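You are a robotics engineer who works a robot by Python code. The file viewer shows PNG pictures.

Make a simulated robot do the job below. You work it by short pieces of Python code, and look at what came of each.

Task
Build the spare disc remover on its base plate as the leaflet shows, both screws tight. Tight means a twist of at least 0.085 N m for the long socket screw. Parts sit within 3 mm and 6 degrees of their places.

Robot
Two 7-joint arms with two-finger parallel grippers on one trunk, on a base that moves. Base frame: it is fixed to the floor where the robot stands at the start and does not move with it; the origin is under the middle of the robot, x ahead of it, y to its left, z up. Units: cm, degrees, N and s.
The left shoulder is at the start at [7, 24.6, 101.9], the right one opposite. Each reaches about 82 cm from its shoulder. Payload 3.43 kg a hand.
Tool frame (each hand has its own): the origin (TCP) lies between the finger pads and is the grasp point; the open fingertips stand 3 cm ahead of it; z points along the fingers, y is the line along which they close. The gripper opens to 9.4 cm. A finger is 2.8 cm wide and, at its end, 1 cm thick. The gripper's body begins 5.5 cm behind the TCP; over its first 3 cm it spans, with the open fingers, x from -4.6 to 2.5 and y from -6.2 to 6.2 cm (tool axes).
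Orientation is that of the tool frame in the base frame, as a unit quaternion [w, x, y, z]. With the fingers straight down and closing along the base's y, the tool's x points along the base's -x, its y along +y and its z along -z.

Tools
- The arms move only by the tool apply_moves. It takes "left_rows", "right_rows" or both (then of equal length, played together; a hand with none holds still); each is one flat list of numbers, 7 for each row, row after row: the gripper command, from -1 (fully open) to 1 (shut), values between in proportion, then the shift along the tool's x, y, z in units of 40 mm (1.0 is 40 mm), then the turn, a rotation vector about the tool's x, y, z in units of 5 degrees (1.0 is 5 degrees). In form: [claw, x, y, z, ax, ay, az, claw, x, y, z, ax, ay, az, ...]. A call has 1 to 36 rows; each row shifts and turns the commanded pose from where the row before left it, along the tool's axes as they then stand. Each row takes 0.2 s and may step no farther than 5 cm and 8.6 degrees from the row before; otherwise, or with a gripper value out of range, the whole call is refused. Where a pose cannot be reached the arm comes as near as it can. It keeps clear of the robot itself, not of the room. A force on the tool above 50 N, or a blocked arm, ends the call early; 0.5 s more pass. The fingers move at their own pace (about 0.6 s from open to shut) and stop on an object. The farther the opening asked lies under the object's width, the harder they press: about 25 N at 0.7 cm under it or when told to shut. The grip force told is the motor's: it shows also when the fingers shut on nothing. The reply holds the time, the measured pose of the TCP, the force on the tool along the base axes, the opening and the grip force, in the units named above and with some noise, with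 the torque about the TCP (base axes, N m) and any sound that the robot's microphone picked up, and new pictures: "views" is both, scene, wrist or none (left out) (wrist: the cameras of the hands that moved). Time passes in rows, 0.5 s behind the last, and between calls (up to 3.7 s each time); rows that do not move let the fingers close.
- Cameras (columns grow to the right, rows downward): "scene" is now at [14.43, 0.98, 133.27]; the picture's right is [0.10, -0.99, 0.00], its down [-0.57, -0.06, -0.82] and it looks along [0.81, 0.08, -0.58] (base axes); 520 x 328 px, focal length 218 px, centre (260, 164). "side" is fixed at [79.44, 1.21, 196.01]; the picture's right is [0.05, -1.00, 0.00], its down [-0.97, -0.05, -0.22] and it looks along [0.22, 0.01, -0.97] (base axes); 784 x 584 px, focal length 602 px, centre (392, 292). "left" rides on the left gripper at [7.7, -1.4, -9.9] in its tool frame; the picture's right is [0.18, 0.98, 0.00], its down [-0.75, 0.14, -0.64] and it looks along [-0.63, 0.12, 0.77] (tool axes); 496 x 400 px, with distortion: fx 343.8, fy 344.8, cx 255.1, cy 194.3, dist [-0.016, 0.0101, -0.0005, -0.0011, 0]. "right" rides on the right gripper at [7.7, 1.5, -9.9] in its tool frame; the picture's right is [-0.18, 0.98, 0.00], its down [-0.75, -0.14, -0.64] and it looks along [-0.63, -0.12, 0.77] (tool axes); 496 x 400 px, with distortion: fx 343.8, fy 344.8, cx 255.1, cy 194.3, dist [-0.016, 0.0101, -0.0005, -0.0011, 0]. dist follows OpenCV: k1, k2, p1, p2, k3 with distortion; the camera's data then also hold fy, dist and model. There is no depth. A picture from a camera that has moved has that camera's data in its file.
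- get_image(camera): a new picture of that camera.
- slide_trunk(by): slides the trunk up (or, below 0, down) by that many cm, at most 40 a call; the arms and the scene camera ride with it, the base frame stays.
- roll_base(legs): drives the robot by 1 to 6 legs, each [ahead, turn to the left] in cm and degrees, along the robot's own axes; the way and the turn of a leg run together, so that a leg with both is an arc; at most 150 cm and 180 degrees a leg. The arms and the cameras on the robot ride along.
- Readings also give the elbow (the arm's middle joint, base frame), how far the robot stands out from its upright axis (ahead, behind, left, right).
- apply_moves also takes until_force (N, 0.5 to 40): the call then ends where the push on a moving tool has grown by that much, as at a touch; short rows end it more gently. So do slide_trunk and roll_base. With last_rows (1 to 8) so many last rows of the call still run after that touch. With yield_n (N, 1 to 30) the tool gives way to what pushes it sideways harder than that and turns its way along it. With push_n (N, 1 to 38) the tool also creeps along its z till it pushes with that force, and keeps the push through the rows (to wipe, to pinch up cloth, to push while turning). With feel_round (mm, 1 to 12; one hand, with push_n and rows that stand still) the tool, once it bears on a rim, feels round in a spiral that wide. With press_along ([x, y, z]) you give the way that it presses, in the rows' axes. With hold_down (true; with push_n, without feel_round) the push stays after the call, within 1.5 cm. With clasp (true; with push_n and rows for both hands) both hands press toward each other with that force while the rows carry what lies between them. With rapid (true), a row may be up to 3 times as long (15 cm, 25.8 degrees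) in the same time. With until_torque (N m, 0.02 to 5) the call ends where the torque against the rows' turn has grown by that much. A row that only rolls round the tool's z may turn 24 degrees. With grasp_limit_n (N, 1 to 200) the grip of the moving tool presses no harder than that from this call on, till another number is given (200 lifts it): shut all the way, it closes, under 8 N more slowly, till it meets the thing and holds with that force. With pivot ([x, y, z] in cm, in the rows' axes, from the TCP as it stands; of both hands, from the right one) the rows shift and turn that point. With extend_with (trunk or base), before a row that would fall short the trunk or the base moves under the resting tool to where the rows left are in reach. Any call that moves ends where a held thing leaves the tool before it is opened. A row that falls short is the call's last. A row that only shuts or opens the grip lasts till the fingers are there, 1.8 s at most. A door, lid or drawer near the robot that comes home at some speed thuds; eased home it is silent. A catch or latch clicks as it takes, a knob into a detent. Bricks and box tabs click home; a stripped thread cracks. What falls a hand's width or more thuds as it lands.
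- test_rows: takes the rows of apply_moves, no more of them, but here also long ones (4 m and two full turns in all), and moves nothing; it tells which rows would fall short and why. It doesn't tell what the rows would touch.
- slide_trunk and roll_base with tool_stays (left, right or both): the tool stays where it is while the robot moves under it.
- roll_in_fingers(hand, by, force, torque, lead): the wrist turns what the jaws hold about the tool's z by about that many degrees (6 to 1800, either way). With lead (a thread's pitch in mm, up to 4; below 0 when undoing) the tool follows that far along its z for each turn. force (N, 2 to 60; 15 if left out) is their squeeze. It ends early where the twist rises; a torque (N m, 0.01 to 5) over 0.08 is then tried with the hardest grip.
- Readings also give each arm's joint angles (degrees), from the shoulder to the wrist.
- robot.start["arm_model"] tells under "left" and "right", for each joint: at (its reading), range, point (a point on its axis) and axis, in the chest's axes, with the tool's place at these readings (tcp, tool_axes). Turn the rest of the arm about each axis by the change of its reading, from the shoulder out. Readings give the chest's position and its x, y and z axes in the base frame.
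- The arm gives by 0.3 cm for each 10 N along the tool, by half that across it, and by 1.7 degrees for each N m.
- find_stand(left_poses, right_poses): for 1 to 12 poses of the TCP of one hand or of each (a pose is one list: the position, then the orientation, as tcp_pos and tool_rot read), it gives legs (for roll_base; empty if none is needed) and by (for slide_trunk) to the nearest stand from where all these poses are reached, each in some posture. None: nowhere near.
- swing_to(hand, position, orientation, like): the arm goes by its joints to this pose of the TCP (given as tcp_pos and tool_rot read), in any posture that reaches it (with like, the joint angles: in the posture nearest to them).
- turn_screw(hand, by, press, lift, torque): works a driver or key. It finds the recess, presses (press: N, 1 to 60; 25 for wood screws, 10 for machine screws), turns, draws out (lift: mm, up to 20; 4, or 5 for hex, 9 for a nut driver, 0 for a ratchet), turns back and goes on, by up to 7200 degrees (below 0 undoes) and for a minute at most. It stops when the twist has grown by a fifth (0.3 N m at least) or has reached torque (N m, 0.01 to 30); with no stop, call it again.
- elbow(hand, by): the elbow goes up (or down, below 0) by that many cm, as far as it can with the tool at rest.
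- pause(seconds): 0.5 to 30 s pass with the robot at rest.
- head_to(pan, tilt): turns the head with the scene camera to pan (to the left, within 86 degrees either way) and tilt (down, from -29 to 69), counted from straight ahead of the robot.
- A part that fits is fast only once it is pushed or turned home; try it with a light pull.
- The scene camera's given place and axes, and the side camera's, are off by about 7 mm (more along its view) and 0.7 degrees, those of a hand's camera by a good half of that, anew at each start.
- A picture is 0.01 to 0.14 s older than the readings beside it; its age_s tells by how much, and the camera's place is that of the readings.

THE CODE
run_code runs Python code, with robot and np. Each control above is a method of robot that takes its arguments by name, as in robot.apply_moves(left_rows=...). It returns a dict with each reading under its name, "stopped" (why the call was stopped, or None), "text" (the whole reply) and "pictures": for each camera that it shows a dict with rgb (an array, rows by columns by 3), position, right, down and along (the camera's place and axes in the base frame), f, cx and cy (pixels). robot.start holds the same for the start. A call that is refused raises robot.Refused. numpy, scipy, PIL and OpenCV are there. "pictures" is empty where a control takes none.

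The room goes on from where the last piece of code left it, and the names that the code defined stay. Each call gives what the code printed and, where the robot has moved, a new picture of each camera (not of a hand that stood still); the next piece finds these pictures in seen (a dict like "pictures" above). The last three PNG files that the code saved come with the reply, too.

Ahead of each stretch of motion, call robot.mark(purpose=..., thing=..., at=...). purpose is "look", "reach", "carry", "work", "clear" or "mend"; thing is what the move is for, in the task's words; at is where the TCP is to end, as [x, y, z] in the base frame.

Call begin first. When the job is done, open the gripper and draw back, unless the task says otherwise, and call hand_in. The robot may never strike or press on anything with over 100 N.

Request:
begin()

```text
The code runs in /workdir/runs/start0.
time_s: 0.0
left_tcp_pos: [54.91, 25.31, 103.32]
left_tool_rot: [-0.001, 0.001, 1.0, 0.001]
left_force: [0.3, -0.1, -0.5]
left_torque: [0.0, -0.03, 0.02]
left_gripper_width: 9.39
left_grip_force: 0.1
left_joint angles: [155.1, 9.0, 8.7, 78.8, 15.7, -92.8, 34.5]
left_elbow: [21.92, 28.54, 126.94]
right_tcp_pos: [38.51, -17.8, 113.96]
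right_tool_rot: [0.001, 0.0, 1.0, 0.001]
right_force: [0.0, 0.2, 0.9]
right_torque: [-0.01, -0.01, -0.02]
right_gripper_width: 9.38
right_grip_force: 0.0
right_joint angles: [169.6, 34.5, 45.9, 100.1, 9.5, -120.1, 84.3]
right_elbow: [13.64, -39.38, 126.51]
trunk travel left (down, up): [-59.9, 24.1]
robot x, y, heading: [0.03, -0.14, 0.0]
stands out: [60.7, 27.2, 34.5, 47.2]
chest position: [0.05, -0.01, 101.91]
chest axes: [[1.0, 0.0, -0.0001], [0.0, 1.0, 0.0], [0.0001, 0.0, 1.0]]
head pan, tilt: [6.0, 35.3]
at 0 s; pictures: scene, right, left, side
```

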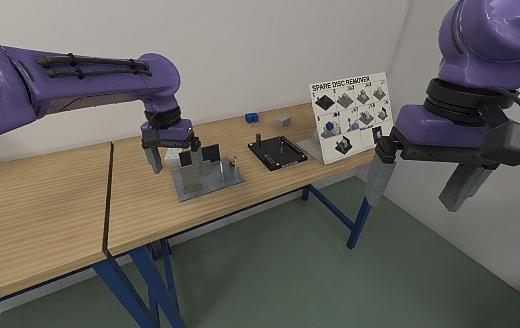

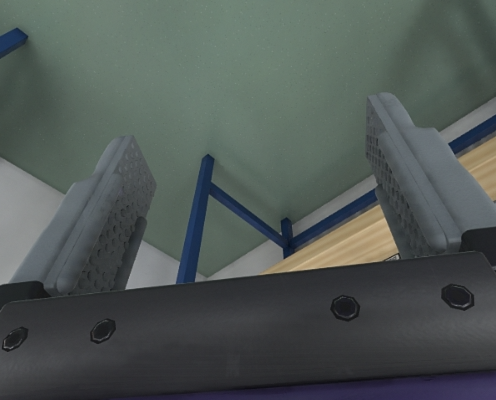

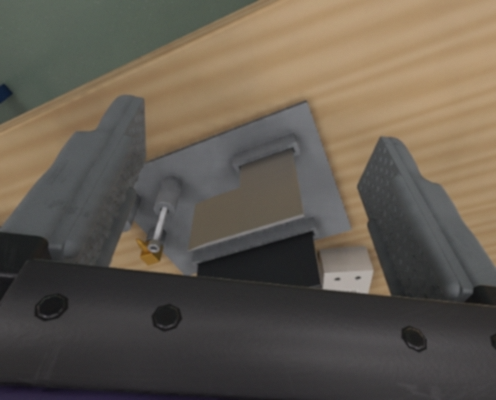

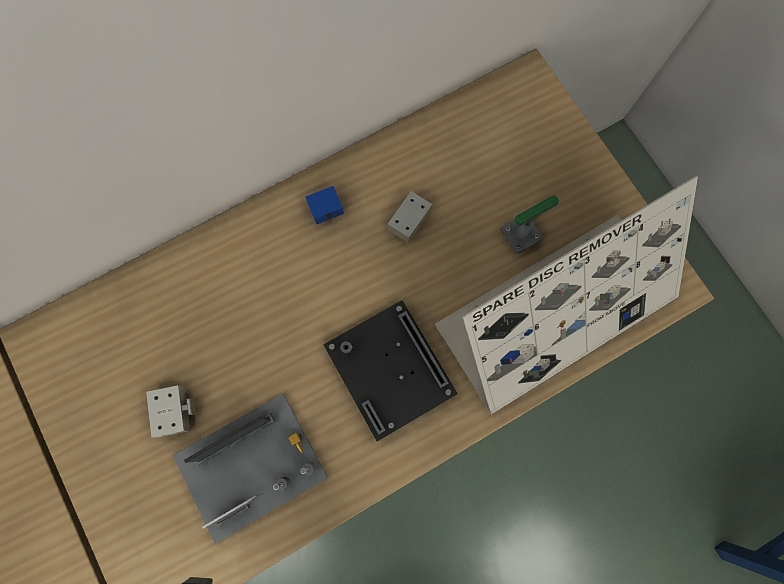

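```python
from PIL import Image
import cv2, json
print(robot.start.keys())
P=robot.start['pictures']
for k,v in P.items():
    print(k,{a:(b if a!='rgb' else b.shape) for a,b in v.items()})
def crop(img,x0,y0,x1,y1,s,name):
    im=Image.fromarray(img[y0:y1,x0:x1]).resize((int((x1-x0)*s),int((y1-y0)*s)),Image.LANCZOS); im.save(name)
crop(P['side']['rgb'],430,160,720,420,4,'a.png')
crop(P['scene']['rgb'],295,60,410,175,8,'b.png')
crop(P['side']['rgb'],130,280,470,560,4,'c.png')
print(robot.start['arm_model'])
print([m for m in dir(robot) if not m.startswith('_')])
```

```text
dict_keys(['stopped', 'text', 'time_s', 'left_tcp_pos', 'left_tool_rot', 'left_force', 'left_torque', 'left_gripper_width', 'left_grip_force', 'left_joint angles', 'left_elbow', 'right_tcp_pos', 'right_tool_rot', 'right_force', 'right_torque', 'right_gripper_width', 'right_grip_force', 'right_joint angles', 'right_elbow', 'trunk travel left (down, up)', 'robot x, y, heading', 'stands out', 'chest position', 'chest axes', 'head pan, tilt', 'pictures', 'arm_model'])
scene {'position': array([ 14.43,   0.98, 133.27]), 'right': array([ 0.1039, -0.9946,  0.    ]), 'down': array([-0.5745, -0.06  , -0.8163]), 'along': array([ 0.8119,  0.0849, -0.5776]), 'f': 218.2, 'cx': 260.0, 'cy': 164.0, 'age_s': 0.042, 'rgb': (328, 520, 3)}
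right {'position': array([ 30.75, -16.22, 123.96]), 'right': array([0.182 , 0.9833, 0.0017]), 'down': array([ 0.7531, -0.1405,  0.6427]), 'along': array([ 0.6322, -0.1158, -0.7661]), 'f': 343.8, 'cx': 255.1, 'cy': 194.3, 'fy': 344.8, 'dist': array([-0.016 ,  0.0101, -0.0005, -0.0011,  0.    ]), 'model': 'radial', 'age_s': 0.052, 'rgb': (400, 496, 3)}
left {'position': array([ 47.16,  24.05, 113.23]), 'right': array([-1.830e-01,  9.831e-01, -4.000e-04]), 'down': array([0.7533, 0.1405, 0.6426]), 'along': array([ 0.6318,  0.1172, -0.7662]), 'f': 343.8, 'cx': 255.1, 'cy': 194.3, 'fy': 344.8, 'dist': array([-0.016 ,  0.0101, -0.0005, -0.0011,  0.    ]), 'model': 'radial', 'age_s': 0.046, 'rgb': (400, 496, 3)}
side {'position': array([ 79.44,   1.21, 196.01]), 'right': array([ 0.0542, -0.9985,  0.    ]), 'down': array([-0.9732, -0.0528, -0.2239]), 'along': array([ 0.2236,  0.0121, -0.9746]), 'f': 601.9, 'cx': 392.0, 'cy': 292.0, 'age_s': 0.074, 'rgb': (584, 784, 3)}
{'left': {'at': [155.09, 8.96, 8.69, 78.78, 15.72, -92.81, 34.55], 'range': [[-66.0, 170.0], [-23.0, 147.0], [-147.0, 147.0], [2.0, 144.0], [-164.0, 164.0], [-164.0, 164.0], [-172.0, 172.0]], 'point': [[6.99, 17.71, 0.01], [6.99, 24.63, 0.01], [10.6, 25.98, 7.79], [21.72, 28.69, 24.78], [32.79, 27.99, 25.33], [54.86, 25.35, 20.48], [54.86, 25.35, 14.98]], 'axis': [[0.0, -1.0, 0.0], [-0.907, 0.0, 0.4211], [-0.416, -0.1557, -0.8959], [0.0723, 0.9764, -0.2033], [-0.9701, 0.1162, 0.2131], [-0.4911, -0.7132, 0.5002], [-0.0003, 0.0002, 1.0]], 'slides': [False, False, False, False, False, False, False], 'tcp': [54.86, 25.34, 1.48], 'tool_axes': [[-1.0, -0.0001, -0.0003], [-0.0001, 1.0, -0.0002], [0.0003, -0.0002, -1.0]]}, 'right': {'at': [169.6, 34.47, 45.86, 100.12, 9.52, -120.07, 84.28], 'range': [[-66.0, 170.0], [-23.0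, 147.0], [-147.0, 147.0], [2.0, 144.0], [-164.0, 164.0], [-164.0, 164.0], [-172.0, 172.0]], 'point': [[6.99, -17.71, 0.01], [6.99, -24.63, 0.01], [8.28, -29.54, 7.05], [13.54, -39.26, 24.3], [22.08, -33.3, 28.17], [38.46, -17.79, 31.06], [38.47, -17.79, 25.56]], 'axis': [[0.0, -1.0, 0.0], [0.9836, 0.0, -0.1804], [0.1487, -0.5659, 0.8109], [-0.6348, 0.5742, 0.5171], [0.7203, 0.6819, 0.1271], [0.8623, -0.0843, -0.4993], [0.0011, 0.0011, -1.0]], 'slides': [False, False, False, False, False, False, False], 'tcp': [38.49, -17.77, 12.06], 'tool_axes': [[-1.0, -0.0017, -0.0011], [-0.0017, 1.0, 0.0011], [0.0011, 0.0011, -1.0]]}}
['Refused', 'start']
at 0 s; pictures: a.png, b.png, c.png
```

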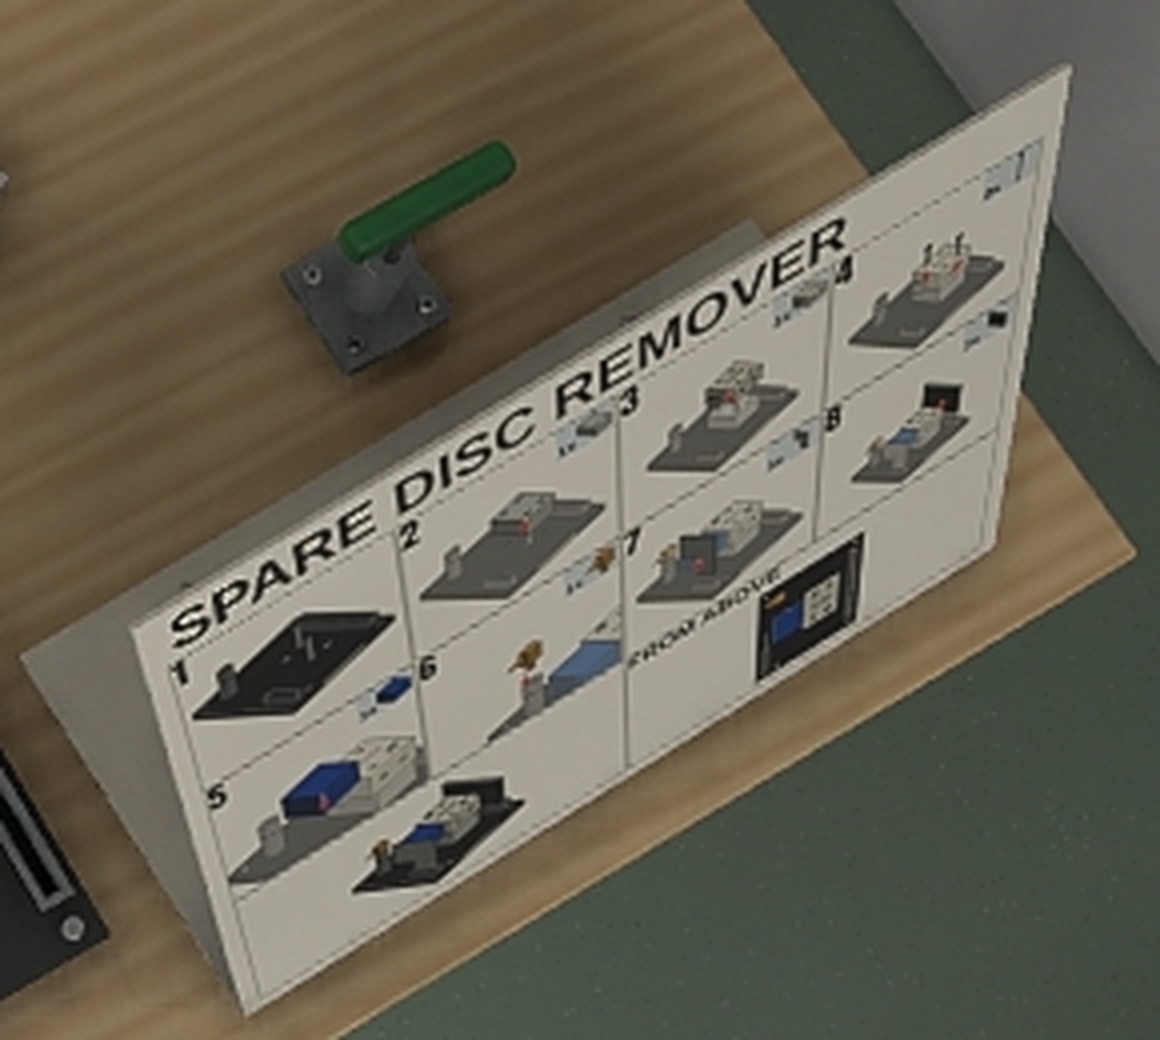

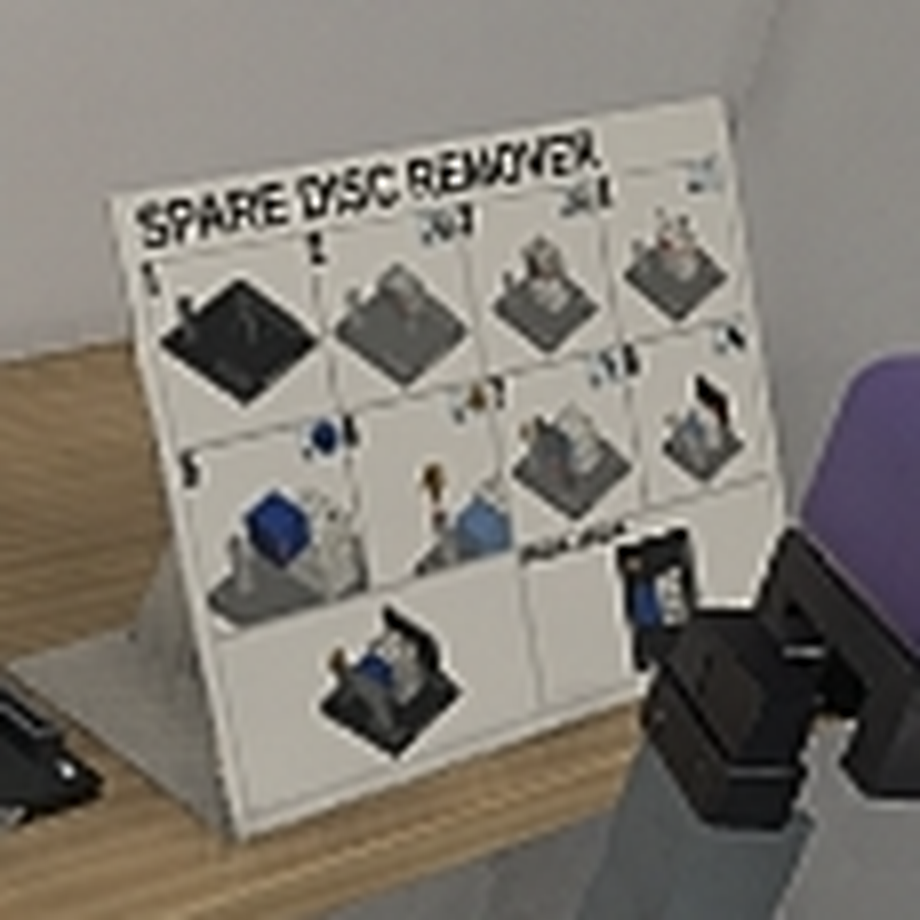

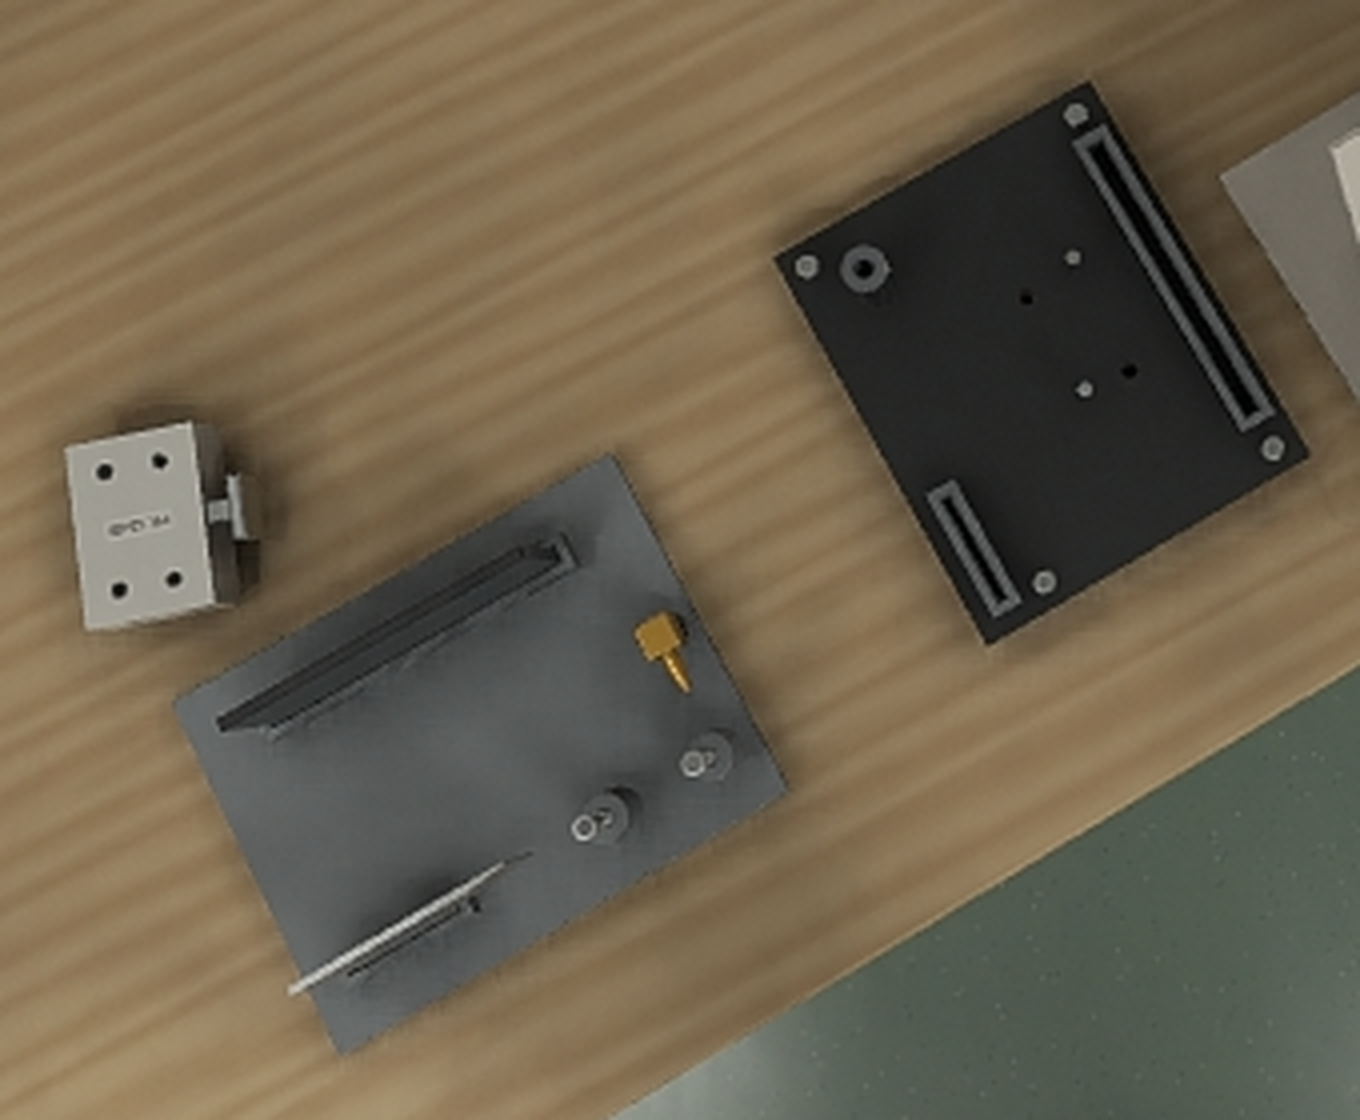

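```python
import time
def grab(cam,n=1):
    acc=None
    for i in range(n):
        r=robot.get_image(camera=cam)
        p=r['pictures'][cam]
        a=p['rgb'].astype(float)
        acc=a if acc is None else acc+a
    p=dict(p); p['f32']=acc/n; p['rgb']=np.clip(acc/n+0.5,0,255).astype(np.uint8); p['r']={k:v for k,v in r.items() if k!='pictures'}
    return p
t=time.time()
S0=grab('side',8); C0=grab('scene',8); L0=grab('left',4)
print(time.time()-t, S0['r'])
def ray(p,u,v):
    if 'dist' in p:
        K=np.array([[p['f'],0,p['cx']],[0,p['fy'],p['cy']],[0,0,1]])
        x,y=cv2.undistortPoints(np.array([[[u,v]]],float),K,np.array(p['dist'],float))[0,0]
    else:
        x=(u-p['cx'])/p['f']; y=(v-p['cy'])/p['f']
    d=x*np.array(p['right'])+y*np.array(p['down'])+np.array(p['along'])
    return np.array(p['position'],float), d/np.linalg.norm(d)
def onz(p,u,v,z):
    o,d=ray(p,u,v); return o+d*(z-o[2])/d[2]
def tri(obs):
    A=np.zeros((3,3));b=np.zeros(3);R=[]
    for p,u,v in obs:
        o,d=ray(p,u,v);M=np.eye(3)-np.outer(d,d);A+=M;b+=M@o;R.append((o,M))
    x=np.linalg.solve(A,b)
    return x,[round(float(np.linalg.norm(M@(x-o))),2) for o,M in R]
def proj(p,X):
    X=np.atleast_2d(np.array(X,float))-np.array(p['position'])
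    x=X@np.array(p['right']);y=X@np.array(p['down']);z=X@np.array(p['along'])
    x=x/z;y=y/z
    if 'dist' in p:
        k1,k2,p1,p2,k3=p['dist'];r2=x*x+y*y;k=1+k1*r2+k2*r2*r2+k3*r2**3
        x,y=x*k+2*p1*x*y+p2*(r2+2*x*x),y*k+p1*(r2+2*y*y)+2*p2*x*y
    return np.stack([p['cx']+p['f']*x,p['cy']+p.get('fy',p['f'])*y],1)
np.set_printoptions(precision=3,suppress=True,linewidth=150)
crop(C0['rgb'],150,95,330,215,7,'a.png')
crop(S0['rgb'],290,170,570,270,5,'b.png')
crop(L0['rgb'],100,80,400,310,4,'c.png')
```

```text
4.539774179458618 {'stopped': None, 'text': 'taken', 'taken': ''}
at 0 s; pictures: a.png, b.png, c.png
```

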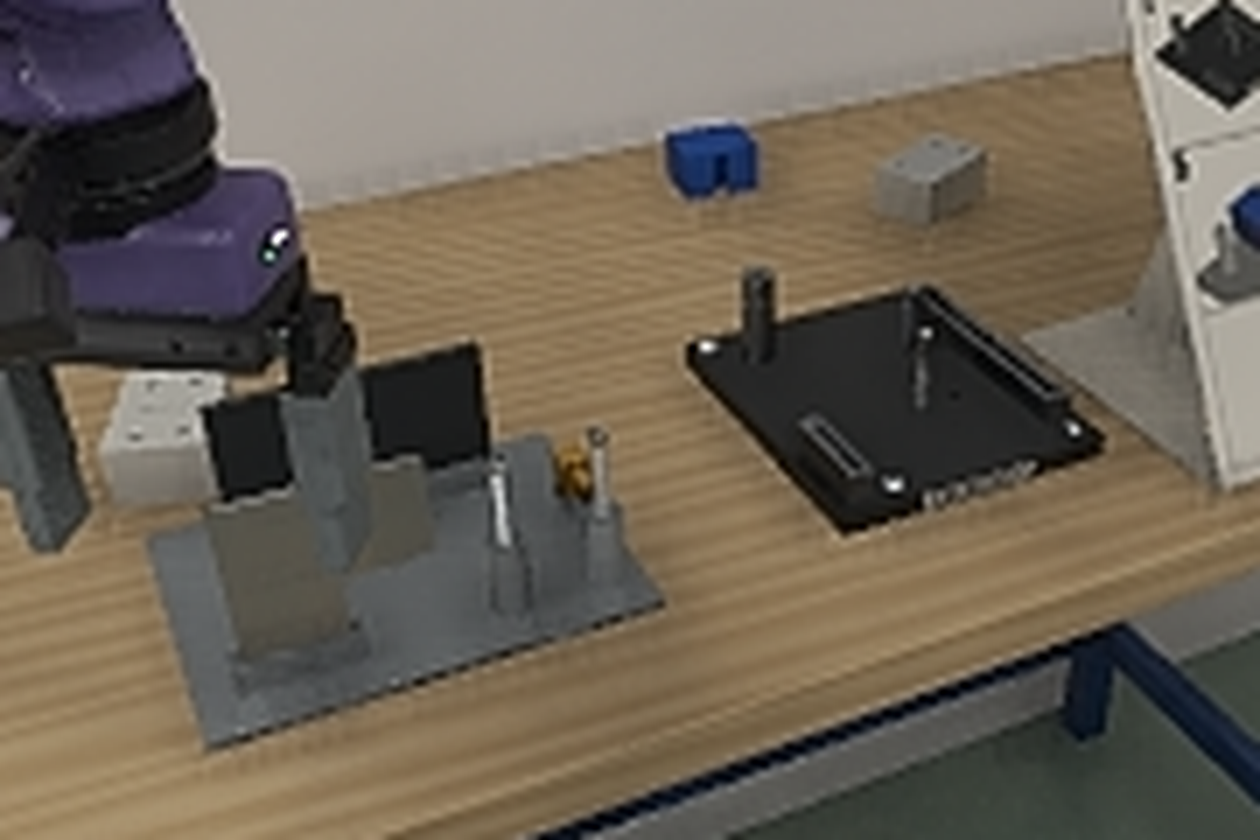

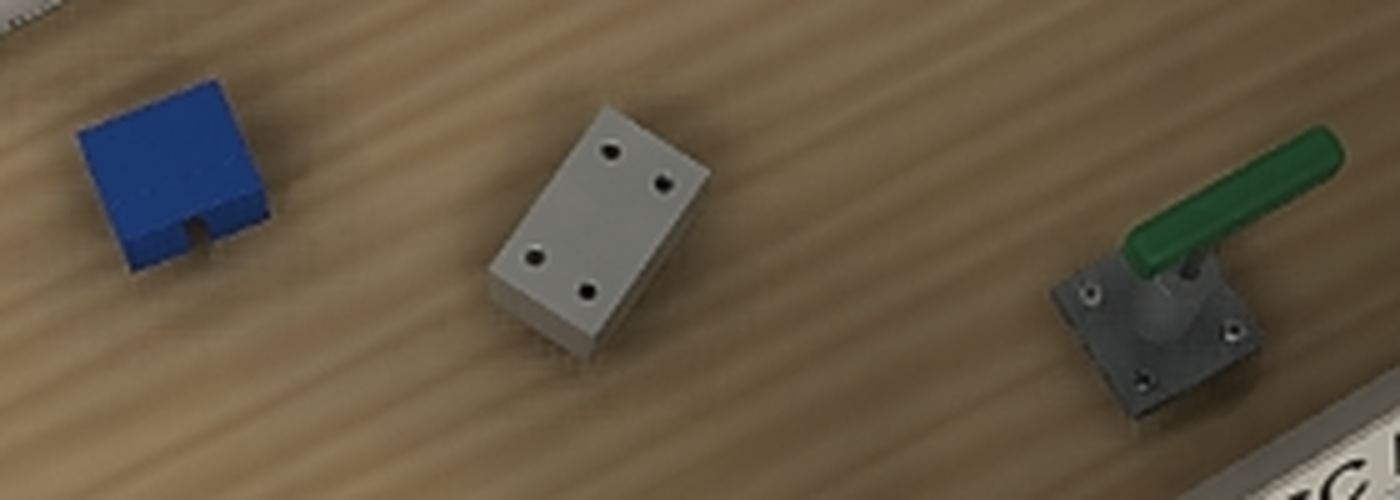

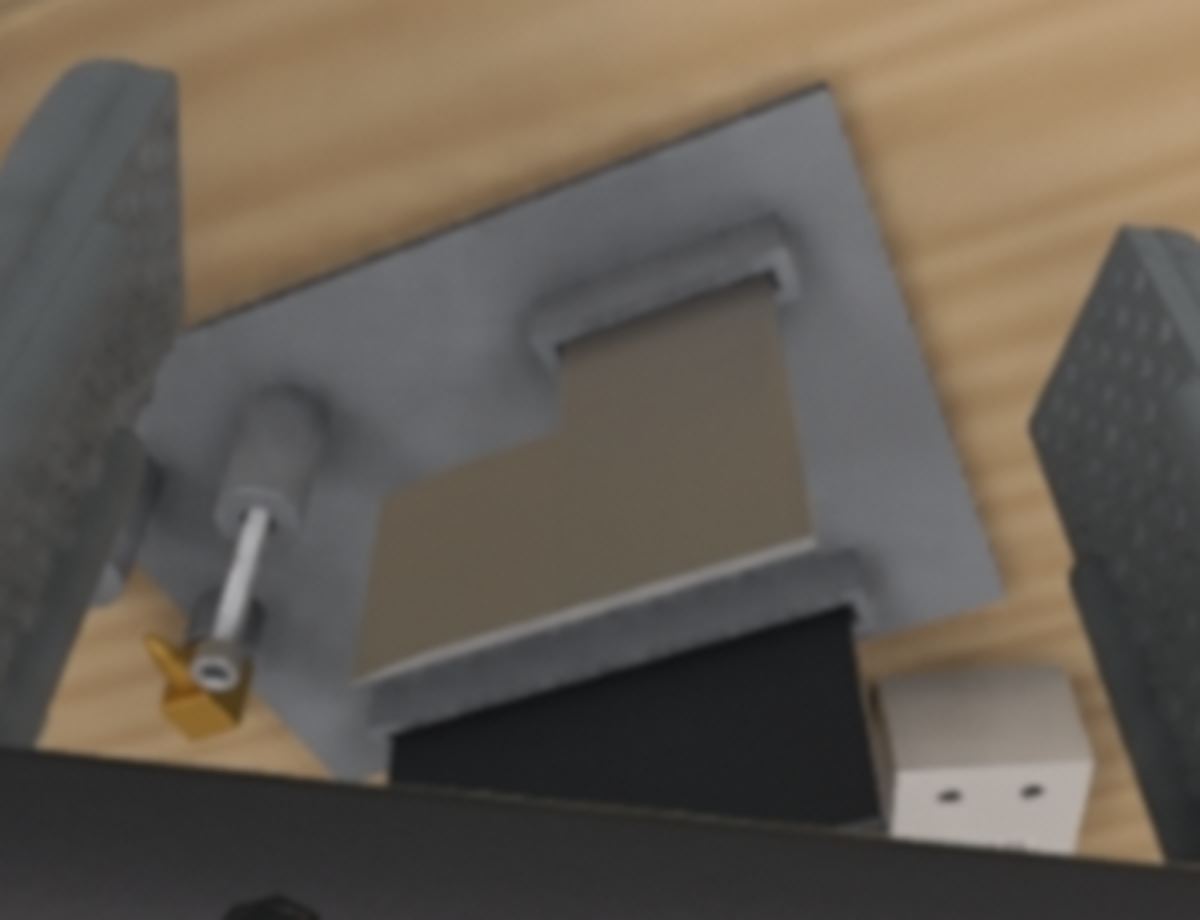

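```python
def sc(x,y): return (C0,150+x/7-0.5,95+y/7-0.5)
def sd(x,y): return (S0,130+x/4-0.5,280+y/4-0.5)
def sb(x,y): return (S0,290+x/5-0.5,170+y/5-0.5)
def lf(x,y): return (L0,100+x/4-0.5,80+y/4-0.5)
pts={'rack FL':[sc(208,748),sd(343,1056),lf(828,88)],
'rack FR':[sc(665,600),sd(790,790)],
'rack BL':[sc(148,540),sd(173,704),lf(1003,595)],
'rack BR':[sc(545,435),sd(611,453)],
'bolt BL':[sc(708,347),sd(806,266)],
'bolt FL':[sc(893,485),sd(1044,581)],
'bolt FR':[sc(1074,429),sd(1273,448)],
'post top':[sc(759,272),sd(864,268)],
'pin near':[sc(925,333),sd(1085,389)],
'screw1':[sc(497,461),sd(584,828),lf(214,671)],
'screw2':[sc(597,436),sd(692,764)],
'blue TL':[sc(666,135),sb(77,134)],
'blue TR':[sc(737,123),sb(216,79)],
'spacer near':[sc(930,184),sb(595,337)],
'spacer R':[sc(987,152),sb(711,172)],
'cyl hole':[sc(137,436),sd(119,590),lf(1031,791)],
'cyl hole2':[sc(183,433),sd(174,579),lf(949,797)],
'L plate top L':[sc(205,510),sd(290,992),lf(815,541)],
'L plate top R':[sc(422,457),sd(503,867),lf(355,684)],
'black top R':[sc(476,343),sd(533,545)],
'black top L':[sc(202,408),sd(219,724)],
}
for k,o in pts.items(): print(k,*tri(o))
```

```text
rack FL [58.943 30.442 85.858] [0.22, 0.03, 0.23]
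rack FR [70.858 12.158 85.994] [0.01, 0.01]
rack BL [73.01  39.668 85.713] [0.31, 0.05, 0.27]
rack BR [84.982 21.389 85.695] [0.02, 0.02]
bolt BL [93.789 13.19  86.843] [0.07, 0.07]
bolt FL [80.38   1.539 86.913] [0.02, 0.02]
bolt FR [86.749 -8.303 86.962] [0.09, 0.09]
post top [93.11  10.027 92.414] [0.02, 0.02]
pin near [88.51   0.259 91.55 ] [0.07, 0.07]
screw1 [69.708 19.507 94.414] [0.2, 0.11, 0.23]
screw2 [72.313 15.304 94.353] [0.06, 0.06]
blue TL [121.817  20.202  88.585] [0.12, 0.12]
blue TR [124.259  15.104  88.765] [0.15, 0.15]
spacer near [114.777   0.233  88.696] [0.2, 0.2]
spacer R [121.694  -3.844  88.35 ] [0.21, 0.21]
cyl hole [77.804 41.653 88.767] [0.29, 0.01, 0.3]
cyl hole2 [78.405 39.352 88.776] [0.24, 0.04, 0.26]
L plate top L [63.01  30.178 95.64 ] [0.29, 0.04, 0.27]
L plate top R [68.176 22.406 95.519] [0.24, 0.13, 0.3]
black top R [80.58  22.98  94.068] [0.23, 0.23]
black top L [72.857 34.616 94.288] [0.13, 0.13]
at 0 s; pictures: none, as the robot has not moved
```

```python
S0=grab('side',16)
def sa(x,y): return (430+x/4-0.5,160+y/4-0.5)
def ca(x,y): return (295+x/8-0.5,60+y/8-0.5)
cs=[sa(133,628),sa(1072,68),sa(993,549),sa(249,1018)]
cc=[ca(108,195),ca(722,95),None,ca(243,838)]
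for a,b in zip(cs,cc):
    if b: print(tri([(S0,*a),(C0,*b)]))
W,H=1500,1150
Hm=cv2.getPerspectiveTransform(np.float32(cs),np.float32([[0,0],[W,0],[W,H],[0,H]]))
im=cv2.warpPerspective(S0['f32'].astype(np.float32),Hm,(W,H),flags=cv2.INTER_LANCZOS4)
Image.fromarray(np.clip(im*1.4,0,255).astype(np.uint8)).save('a.png')
for uv in [(248,583),(713,298),(537,48),(0,329),(105,583)]:
    print(uv,onz(S0,*uv,85.5))
```

```text
(array([ 95.77 ,  -7.86 , 111.668]), [0.14, 0.14])
(array([119.132, -42.349, 111.652]), [0.3, 0.3])
(array([ 83.266, -16.374,  85.987]), [0.11, 0.11])
(248, 583) [52.918 24.219 85.5  ]
(713, 298) [106.909 -57.724  85.5  ]
(537, 48) [158.359 -24.677  85.5  ]
(0, 329) [93.805 74.91  85.5  ]
(105, 583) [51.604 48.429 85.5  ]
at 0 s; pictures: a.png
```

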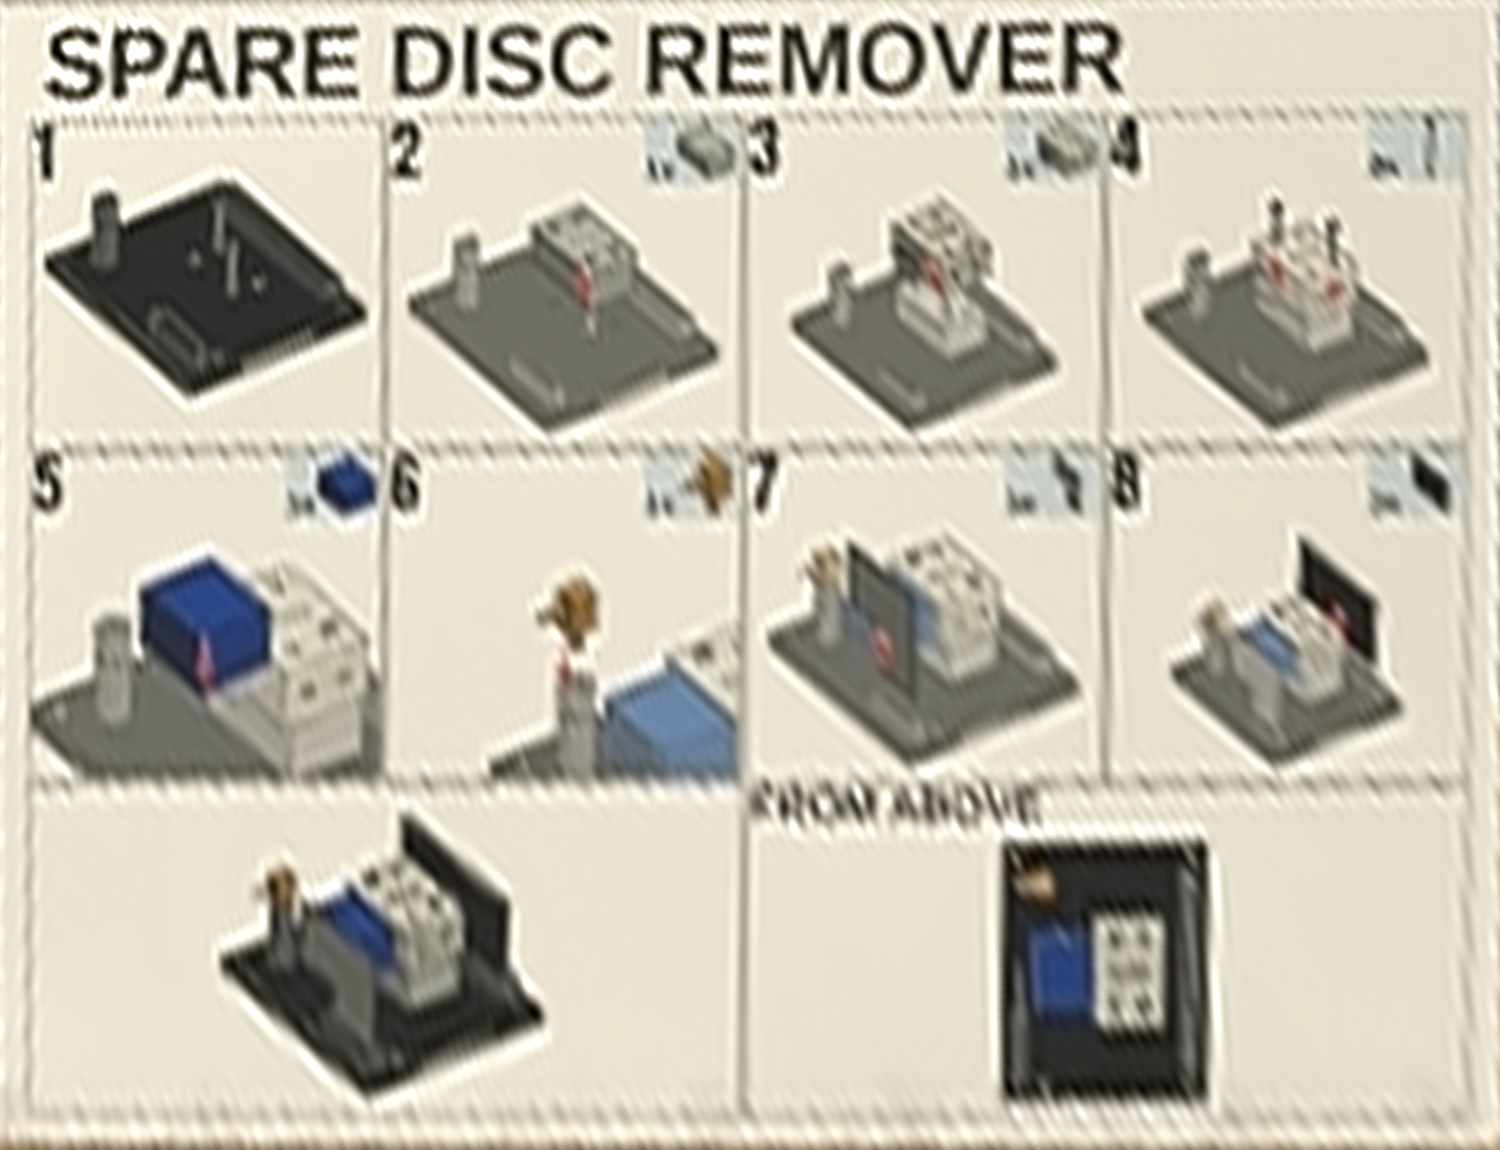

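```python
from scipy.spatial.transform import Rotation as Rot
TH=np.radians(33.3)
RT=Rot.from_euler('z',TH).as_matrix()
def toT(X): return np.array(X,float)@RT
def toB(U): return np.array(U,float)@RT.T
for k,o in pts.items(): print(k,toT(tri(o)[0]))
def st(o,z): return toT(onz(*o,z))
print('plate corners',[st(sd(*q),86.6) for q in [(773,259),(1090,81),(1310,456),(989,646)]])
print('pins',st(sd(1085,389),91.5),st(sd(1073,258),91.5),'holes',st(sd(1026,298),86.6),st(sd(1129,371),86.6))
print('long slot',[st(sd(*q),88) for q in [(1073,143),(1105,125),(1275,413),(1243,432)]])
print('short slot',[st(sd(*q),88) for q in [(926,495),(952,480),(1022,603),(996,618)]])
print('spacer',[st(sb(*q),88.5) for q in [(607,104),(711,172),(595,337),(489,268)]])
print('spacer holes',[st(sb(*q),88.5) for q in [(611,152),(663,184),(587,291),(535,257)]])
print('cyl',[st(sd(*q),88.8) for q in [(65,448),(191,422),(215,606),(87,630)]])
print('cyl holes',[st(sd(*q),88.8) for q in [(105,471),(160,461),(174,579),(119,590)]])
print('blue',[st(sb(*q),88.6) for q in [(77,134),(216,79),(262,188),(122,242)]])
print('key stand',[st(sb(*q),86) for q in [(1051,290),(1136,415),(1268,343)]])
for z in (96,98,100,102): print('key',z,st(sb(1130,259),z),st(sb(1341,141),z))
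print('leaflet',toT([95.77,-7.86,111.67]),toT([119.13,-42.35,111.65]),toT([83.27,-16.37,86]))
print('leaflet foot',st((S0,*sa(21,657)),85.8),st((S0,*sa(752,220)),85.8))
print('table',[toT(onz(S0,*uv,85.5)) for uv in [(248,583),(713,298),(537,48),(0,329),(105,583)]])
print('legs',toT(onz(C0,351,247,0)),toT(onz(C0,306,200,0)),toT(onz(C0,169,283,0)))
crop(C0['rgb'],60,140,420,328,4,'a.png')
```

```text
rack FL [65.978 -6.917 85.858]
rack FR [ 65.899 -28.741  85.994]
rack BL [82.801 -6.93  85.713]
rack BR [ 82.772 -28.78   85.695]
bolt BL [ 85.632 -40.468  86.843]
bolt FL [ 68.027 -42.844  86.913]
bolt FR [ 67.946 -54.567  86.962]
post top [ 83.327 -42.739  92.414]
pin near [ 74.119 -48.378  91.55 ]
screw1 [ 68.972 -21.967  94.414]
screw2 [ 68.842 -26.911  94.353]
blue TL [112.907 -49.995  88.585]
blue TR [112.149 -55.597  88.765]
spacer near [ 96.059 -62.82   88.696]
spacer R [ 99.602 -70.026  88.35 ]
cyl hole [87.898 -7.902 88.767]
cyl hole2 [ 87.136 -10.156  88.776]
L plate top L [69.233 -9.371 95.64 ]
L plate top R [ 69.284 -18.703  95.519]
black top R [ 79.966 -25.033  94.068]
black top L [ 79.899 -11.068  94.288]
plate corners [array([ 86.682, -39.373,  86.6  ]), array([ 86.573, -56.113,  86.6  ]), array([ 66.755, -55.931,  86.6  ]), array([ 66.82 , -39.353,  86.6  ])]
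pins [ 74.083 -48.44   91.5  ] [ 79.252 -50.863  91.5  ] holes [ 79.318 -48.475  86.6  ] [ 74.11  -50.844  86.6  ]
long slot [array([ 84.218, -53.805,  88.   ]), array([ 84.205, -55.491,  88.   ]), array([ 69.152, -55.405,  88.   ]), array([ 69.152, -53.741,  88.   ])]
short slot [array([ 73.836, -40.215,  88.   ]), array([ 73.826, -41.53 ,  88.   ]), array([ 67.681, -41.551,  88.   ]), array([ 67.699, -40.25 ,  88.   ])]
spacer [array([103.795, -68.151,  88.5  ]), array([ 99.441, -70.159,  88.5  ]), array([ 96.004, -63.023,  88.5  ]), array([100.356, -60.957,  88.5  ])]
spacer holes [array([102.043, -67.292,  88.5  ]), array([ 99.942, -68.338,  88.5  ]), array([ 97.716, -63.684,  88.5  ]), array([ 99.862, -62.674,  88.5  ])]
cyl [array([94.618, -8.479, 88.8  ]), array([ 92.854, -13.765,  88.8  ]), array([ 85.175, -11.232,  88.8  ]), array([87.047, -6.001, 88.8  ])]
cyl holes [array([92.825, -9.574, 88.8  ]), array([ 92.003, -11.849,  88.8  ]), array([ 87.106, -10.189,  88.8  ]), array([87.885, -7.922, 88.8  ])]
blue [array([112.843, -50.097,  88.6  ]), array([112.144, -55.745,  88.6  ]), array([107.406, -55.115,  88.6  ]), array([108.174, -49.504,  88.6  ])]
key stand [array([ 89.49 , -79.616,  86.   ]), array([ 83.635, -79.722,  86.   ]), array([ 83.509, -85.65 ,  86.   ])]
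key 96 [ 87.024 -79.258  96.   ] [ 86.973 -88.097  96.   ]
key 98 [ 86.625 -78.525  98.   ] [ 86.575 -87.187  98.   ]
key 100 [ 86.226 -77.792 100.   ] [ 86.177 -86.278 100.   ]
key 102 [ 85.826 -77.059 102.   ] [ 85.779 -85.368 102.   ]
leaflet [ 75.73  -59.149 111.67 ] [  76.319 -100.802  111.65 ] [ 60.61  -59.399  86.   ]
leaflet foot [ 79.728 -59.159  85.8  ] [  80.297 -100.818   85.8  ]
table [array([57.526, -8.811, 85.5  ]), array([  57.663, -106.942,   85.5  ]), array([ 118.809, -107.568,   85.5  ]), array([119.53 ,  11.109,  85.5  ]), array([69.719, 12.145, 85.5  ])]
legs [  63.395 -103.798    0.   ] [ 114.334 -104.08     0.   ] [95.585 11.185  0.   ]
at 0 s; pictures: a.png
```

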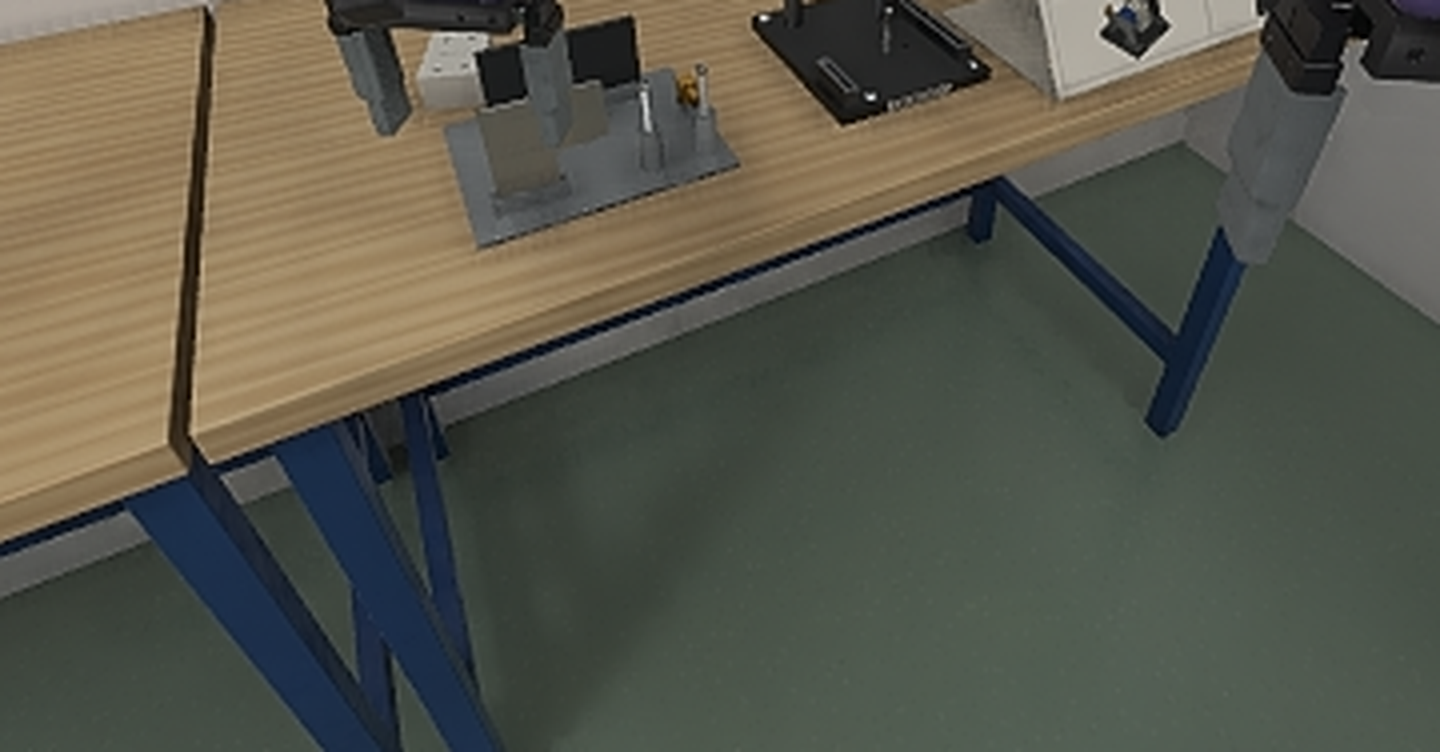

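```python
R0=np.diag([-1.,1,-1])
def RotT(psi,tilt=0,roll=0):
    # tool orientation in bench frame; psi = direction camera looks; tilt>0: fingers point away from camera side
    return Rot.from_euler('z',psi,degrees=True).as_matrix()@Rot.from_euler('y',-tilt,degrees=True).as_matrix()@Rot.from_euler('x',roll,degrees=True).as_matrix()@R0
def q_of(Rb):
    x,y,z,w=Rot.from_matrix(Rb).as_quat(); return [w,x,y,z]
def R_of(q): return Rot.from_quat([q[1],q[2],q[3],q[0]]).as_matrix()
def poseB(p,psi,tilt=0,roll=0): return [float(a) for a in list(toB(p))+q_of(RT@RotT(psi,tilt,roll))]
def legs_end(legs,x=0,y=0,h=0):
    for a,t in legs:
        t=np.radians(t); hh=np.radians(h)
        if abs(t)<1e-6: x+=a*np.cos(hh); y+=a*np.sin(hh)
        else:
            r=a/t; x+=r*(np.sin(hh+t)-np.sin(hh)); y-=r*(np.cos(hh+t)-np.cos(hh))
        h+=np.degrees(t)
    return x,y,h
def fs(**k):
    r=robot.find_stand(**k); print(r['text'] if isinstance(r,dict) else r)
    if isinstance(r,dict) and r.get('legs') is not None:
        x,y,h=legs_end(r['legs']); print('  ->',toT([x,y,0]),h-33.3)
fs(right_poses=[poseB([110.1,-52.6,90],-7.5)])
fs(right_poses=[poseB([110.1,-52.6,90],-7.5),poseB([100,-65.5,90],-64),poseB([76.7,-49.7,91],0),poseB([86.5,-82.7,100],90)],left_poses=[poseB([90,-9.9,90],-18),poseB([76.7,-49.7,94],0)])
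fs(left_poses=[poseB([110.1,-52.6,90],-7.5)])
fs(right_poses=[poseB([100,-65.5,90],-64),poseB([76.7,-49.7,91],0),poseB([86.5,-82.7,100],90)],left_poses=[poseB([90,-9.9,90],-18),poseB([76.7,-49.7,94],0)])
fs(right_poses=[poseB([118,-52.6,90],-7.5)],left_poses=[poseB([118,-3,90],-7.5)])
fs(right_poses=[poseB([106,-72.6,90],-7.5)],left_poses=[poseB([106,-23,90],-7.5)])
fs(right_poses=[poseB([100,-72.6,90],-7.5)],left_poses=[poseB([100,-23,90],-7.5)])
fs(right_poses=[poseB([94,-72.6,90],-7.5)],left_poses=[poseB([94,-23,90],-7.5)])
```

```text
legs: [[0.0, 6.3], [67.92, 0.0], [0.0, 23.7]]
by: 20.0
  -> [ 60.517 -30.835   0.   ] -3.299999999999997
legs: [[0.0, -6.3], [67.92, 0.0], [0.0, 36.3]]
by: 10.0
  -> [ 52.333 -43.294   0.   ] -3.3000000000000007
legs: [[0.0, -6.3], [67.92, 0.0], [0.0, 6.3]]
by: 10.0
  -> [ 52.333 -43.294   0.   ] -33.3
legs: [[0.0, 7.1], [60.47, 0.0], [0.0, 7.9]]
by: 20.0
  -> [ 54.257 -26.698   0.   ] -18.299999999999997
legs: [[0.0, 6.3], [67.92, 0.0], [0.0, 23.7]]
by: 20.0
  -> [ 60.517 -30.835   0.   ] -3.299999999999997
legs: [[0.0, -6.3], [67.92, 0.0], [0.0, 36.3]]
by: 10.0
  -> [ 52.333 -43.294   0.   ] -3.3000000000000007
legs: [[0.0, -6.3], [67.92, 0.0], [0.0, 21.3]]
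by: 10.0
  -> [ 52.333 -43.294   0.   ] -18.299999999999997
legs: [[0.0, -7.1], [60.47, 0.0], [0.0, 22.1]]
by: 10.0
  -> [ 46.05  -39.192   0.   ] -18.299999999999997
at 0 s; pictures: scene, side
```

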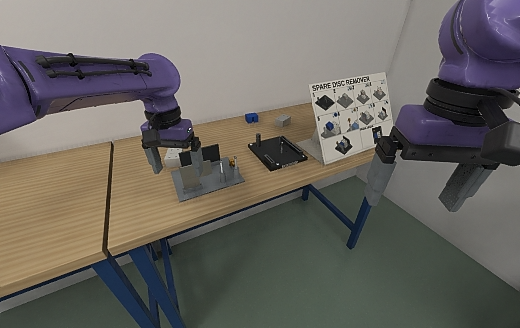

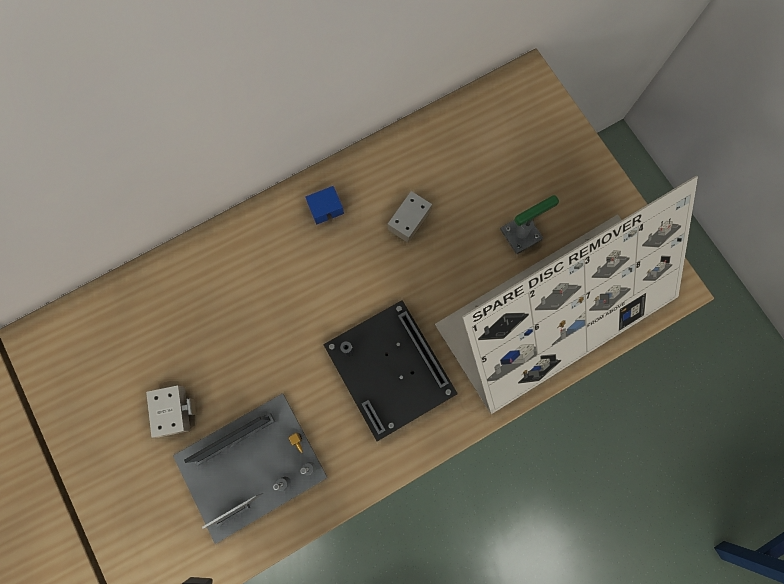

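```python
AM=robot.start['arm_model']
def fk(hand,q):
    m=AM[hand]; R=np.eye(3); t=np.zeros(3); pts_=[];ax=[]
    for i in range(7):
        p=np.array(m['point'][i]); a=np.array(m['axis'][i]); a=a/np.linalg.norm(a)
        pts_.append(R@p+t); ax.append(R@a)
        th=np.radians(q[i]-m['at'][i]); K=np.array([[0,-a[2],a[1]],[a[2],0,-a[0]],[-a[1],a[0],0]])
        Ri=np.eye(3)+np.sin(th)*K+(1-np.cos(th))*K@K
        t=R@(p-Ri@p)+t; R=R@Ri
    return R@np.array(m['tcp'])+t, R@np.array(m['tool_axes']).T, np.array(pts_), np.array(ax)
for e in (2,10,20,30,50,78,120,144):
    q=list(AM['right']['at']); q[3]=e
    _,_,pp,_=fk('right',q); print(e,np.linalg.norm(pp[5]-pp[1]))
robot.mark(purpose="look",thing="the room between the trunk and the bench",at=[38.5,-17.8,114.0])
r=robot.head_to(pan=6,tilt=69)
print(r['text'])
```

```text
2 62.49497821781406
10 62.681088278219356
20 62.486521108571736
30 61.81885674171291
50 59.08851257442504
78 52.29915692648915
120 36.53868038130229
144 25.28118545073861
time_s: 1.4
left_tcp_pos: [54.91, 25.31, 103.32]
left_tool_rot: [-0.001, 0.001, 1.0, 0.001]
left_force: [-0.3, -0.7, -0.6]
left_torque: [0.01, 0.01, -0.01]
left_gripper_width: 9.39
left_grip_force: 0.1
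left_joint angles: [155.1, 9.0, 8.7, 78.8, 15.7, -92.8, 34.6]
left_elbow: [21.92, 28.54, 126.94]
right_tcp_pos: [38.51, -17.79, 113.96]
right_tool_rot: [0.0, 0.0, 1.0, 0.001]
right_force: [0.1, 0.6, 0.4]
right_torque: [0.0, 0.0, 0.02]
right_gripper_width: 9.38
right_grip_force: 0.0
right_joint angles: [169.6, 34.5, 45.9, 100.1, 9.5, -120.1, 84.3]
right_elbow: [13.64, -39.38, 126.51]
trunk travel left (down, up): [-59.9, 24.1]
robot x, y, heading: [0.03, -0.14, 0.0]
stands out: [60.7, 27.2, 34.5, 47.2]
chest position: [0.05, -0.01, 101.91]
chest axes: [[1.0, 0.0, -0.0001], [0.0, 1.0, 0.0], [0.0001, 0.0, 1.0]]
head pan, tilt: [6.0, 68.7]
at 1 s; pictures: scene, side
```

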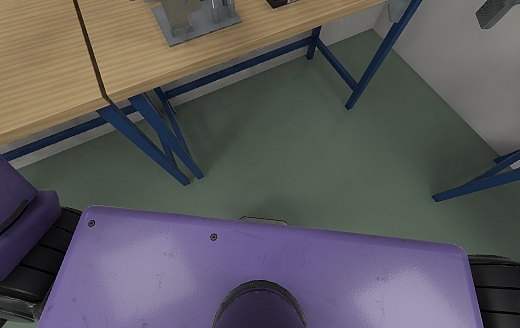

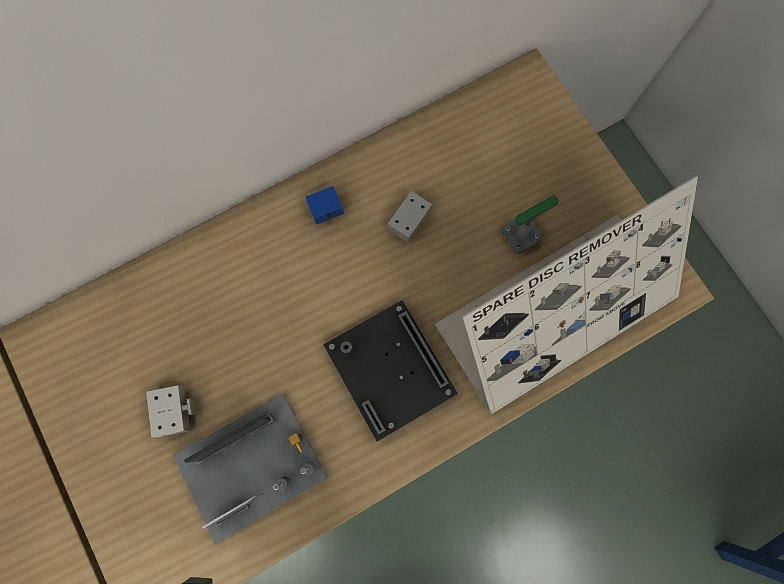

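```python
C1=seen['scene']; print({a:b for a,b in C1.items() if a!='rgb'})
for z in (108,110,112): print(z,onz(C1,88,206,z),onz(C1,464,246,z))
for z in (20,30,60,85,95): print(z,onz(C1,264,218,z),onz(C1,264,223,z))
print('legs',toT(onz(C1,187,184,0)),toT(onz(C1,201,178,0)),toT(onz(C1,349,109,0)),toT(onz(C1,435,200,0)))
crop(C1['rgb'],200,190,330,250,8,'a.png')
```

```text
{'position': array([ 10.89,   0.61, 128.66]), 'right': array([ 0.104, -0.995,  0.   ]), 'down': array([-0.926, -0.097, -0.364]), 'along': array([ 0.362,  0.038, -0.931]), 'f': 218.2, 'cx': 260.0, 'cy': 164.0, 'age_s': 0.037}
108 [ 12.985  17.178 108.   ] [ 13.033 -17.347 108.   ]
110 [ 12.783  15.574 110.   ] [ 12.825 -15.609 110.   ]
112 [ 12.58   13.971 112.   ] [ 12.618 -13.87  112.   ]
20 [25.19   0.143 20.   ] [22.835 -0.087 20.   ]
30 [23.874  0.186 30.   ] [21.736 -0.023 30.   ]
60 [19.926  0.315 60.   ] [18.438  0.17  60.   ]
85 [16.636  0.422 85.   ] [15.689  0.33  85.   ]
95 [15.32   0.465 95.   ] [14.59   0.394 95.   ]
legs [62.901 17.115  0.   ] [62.557  8.086  0.   ] [  62.201 -103.089    0.   ] [ -14.136 -110.437    0.   ]
at 1 s; pictures: a.png
```

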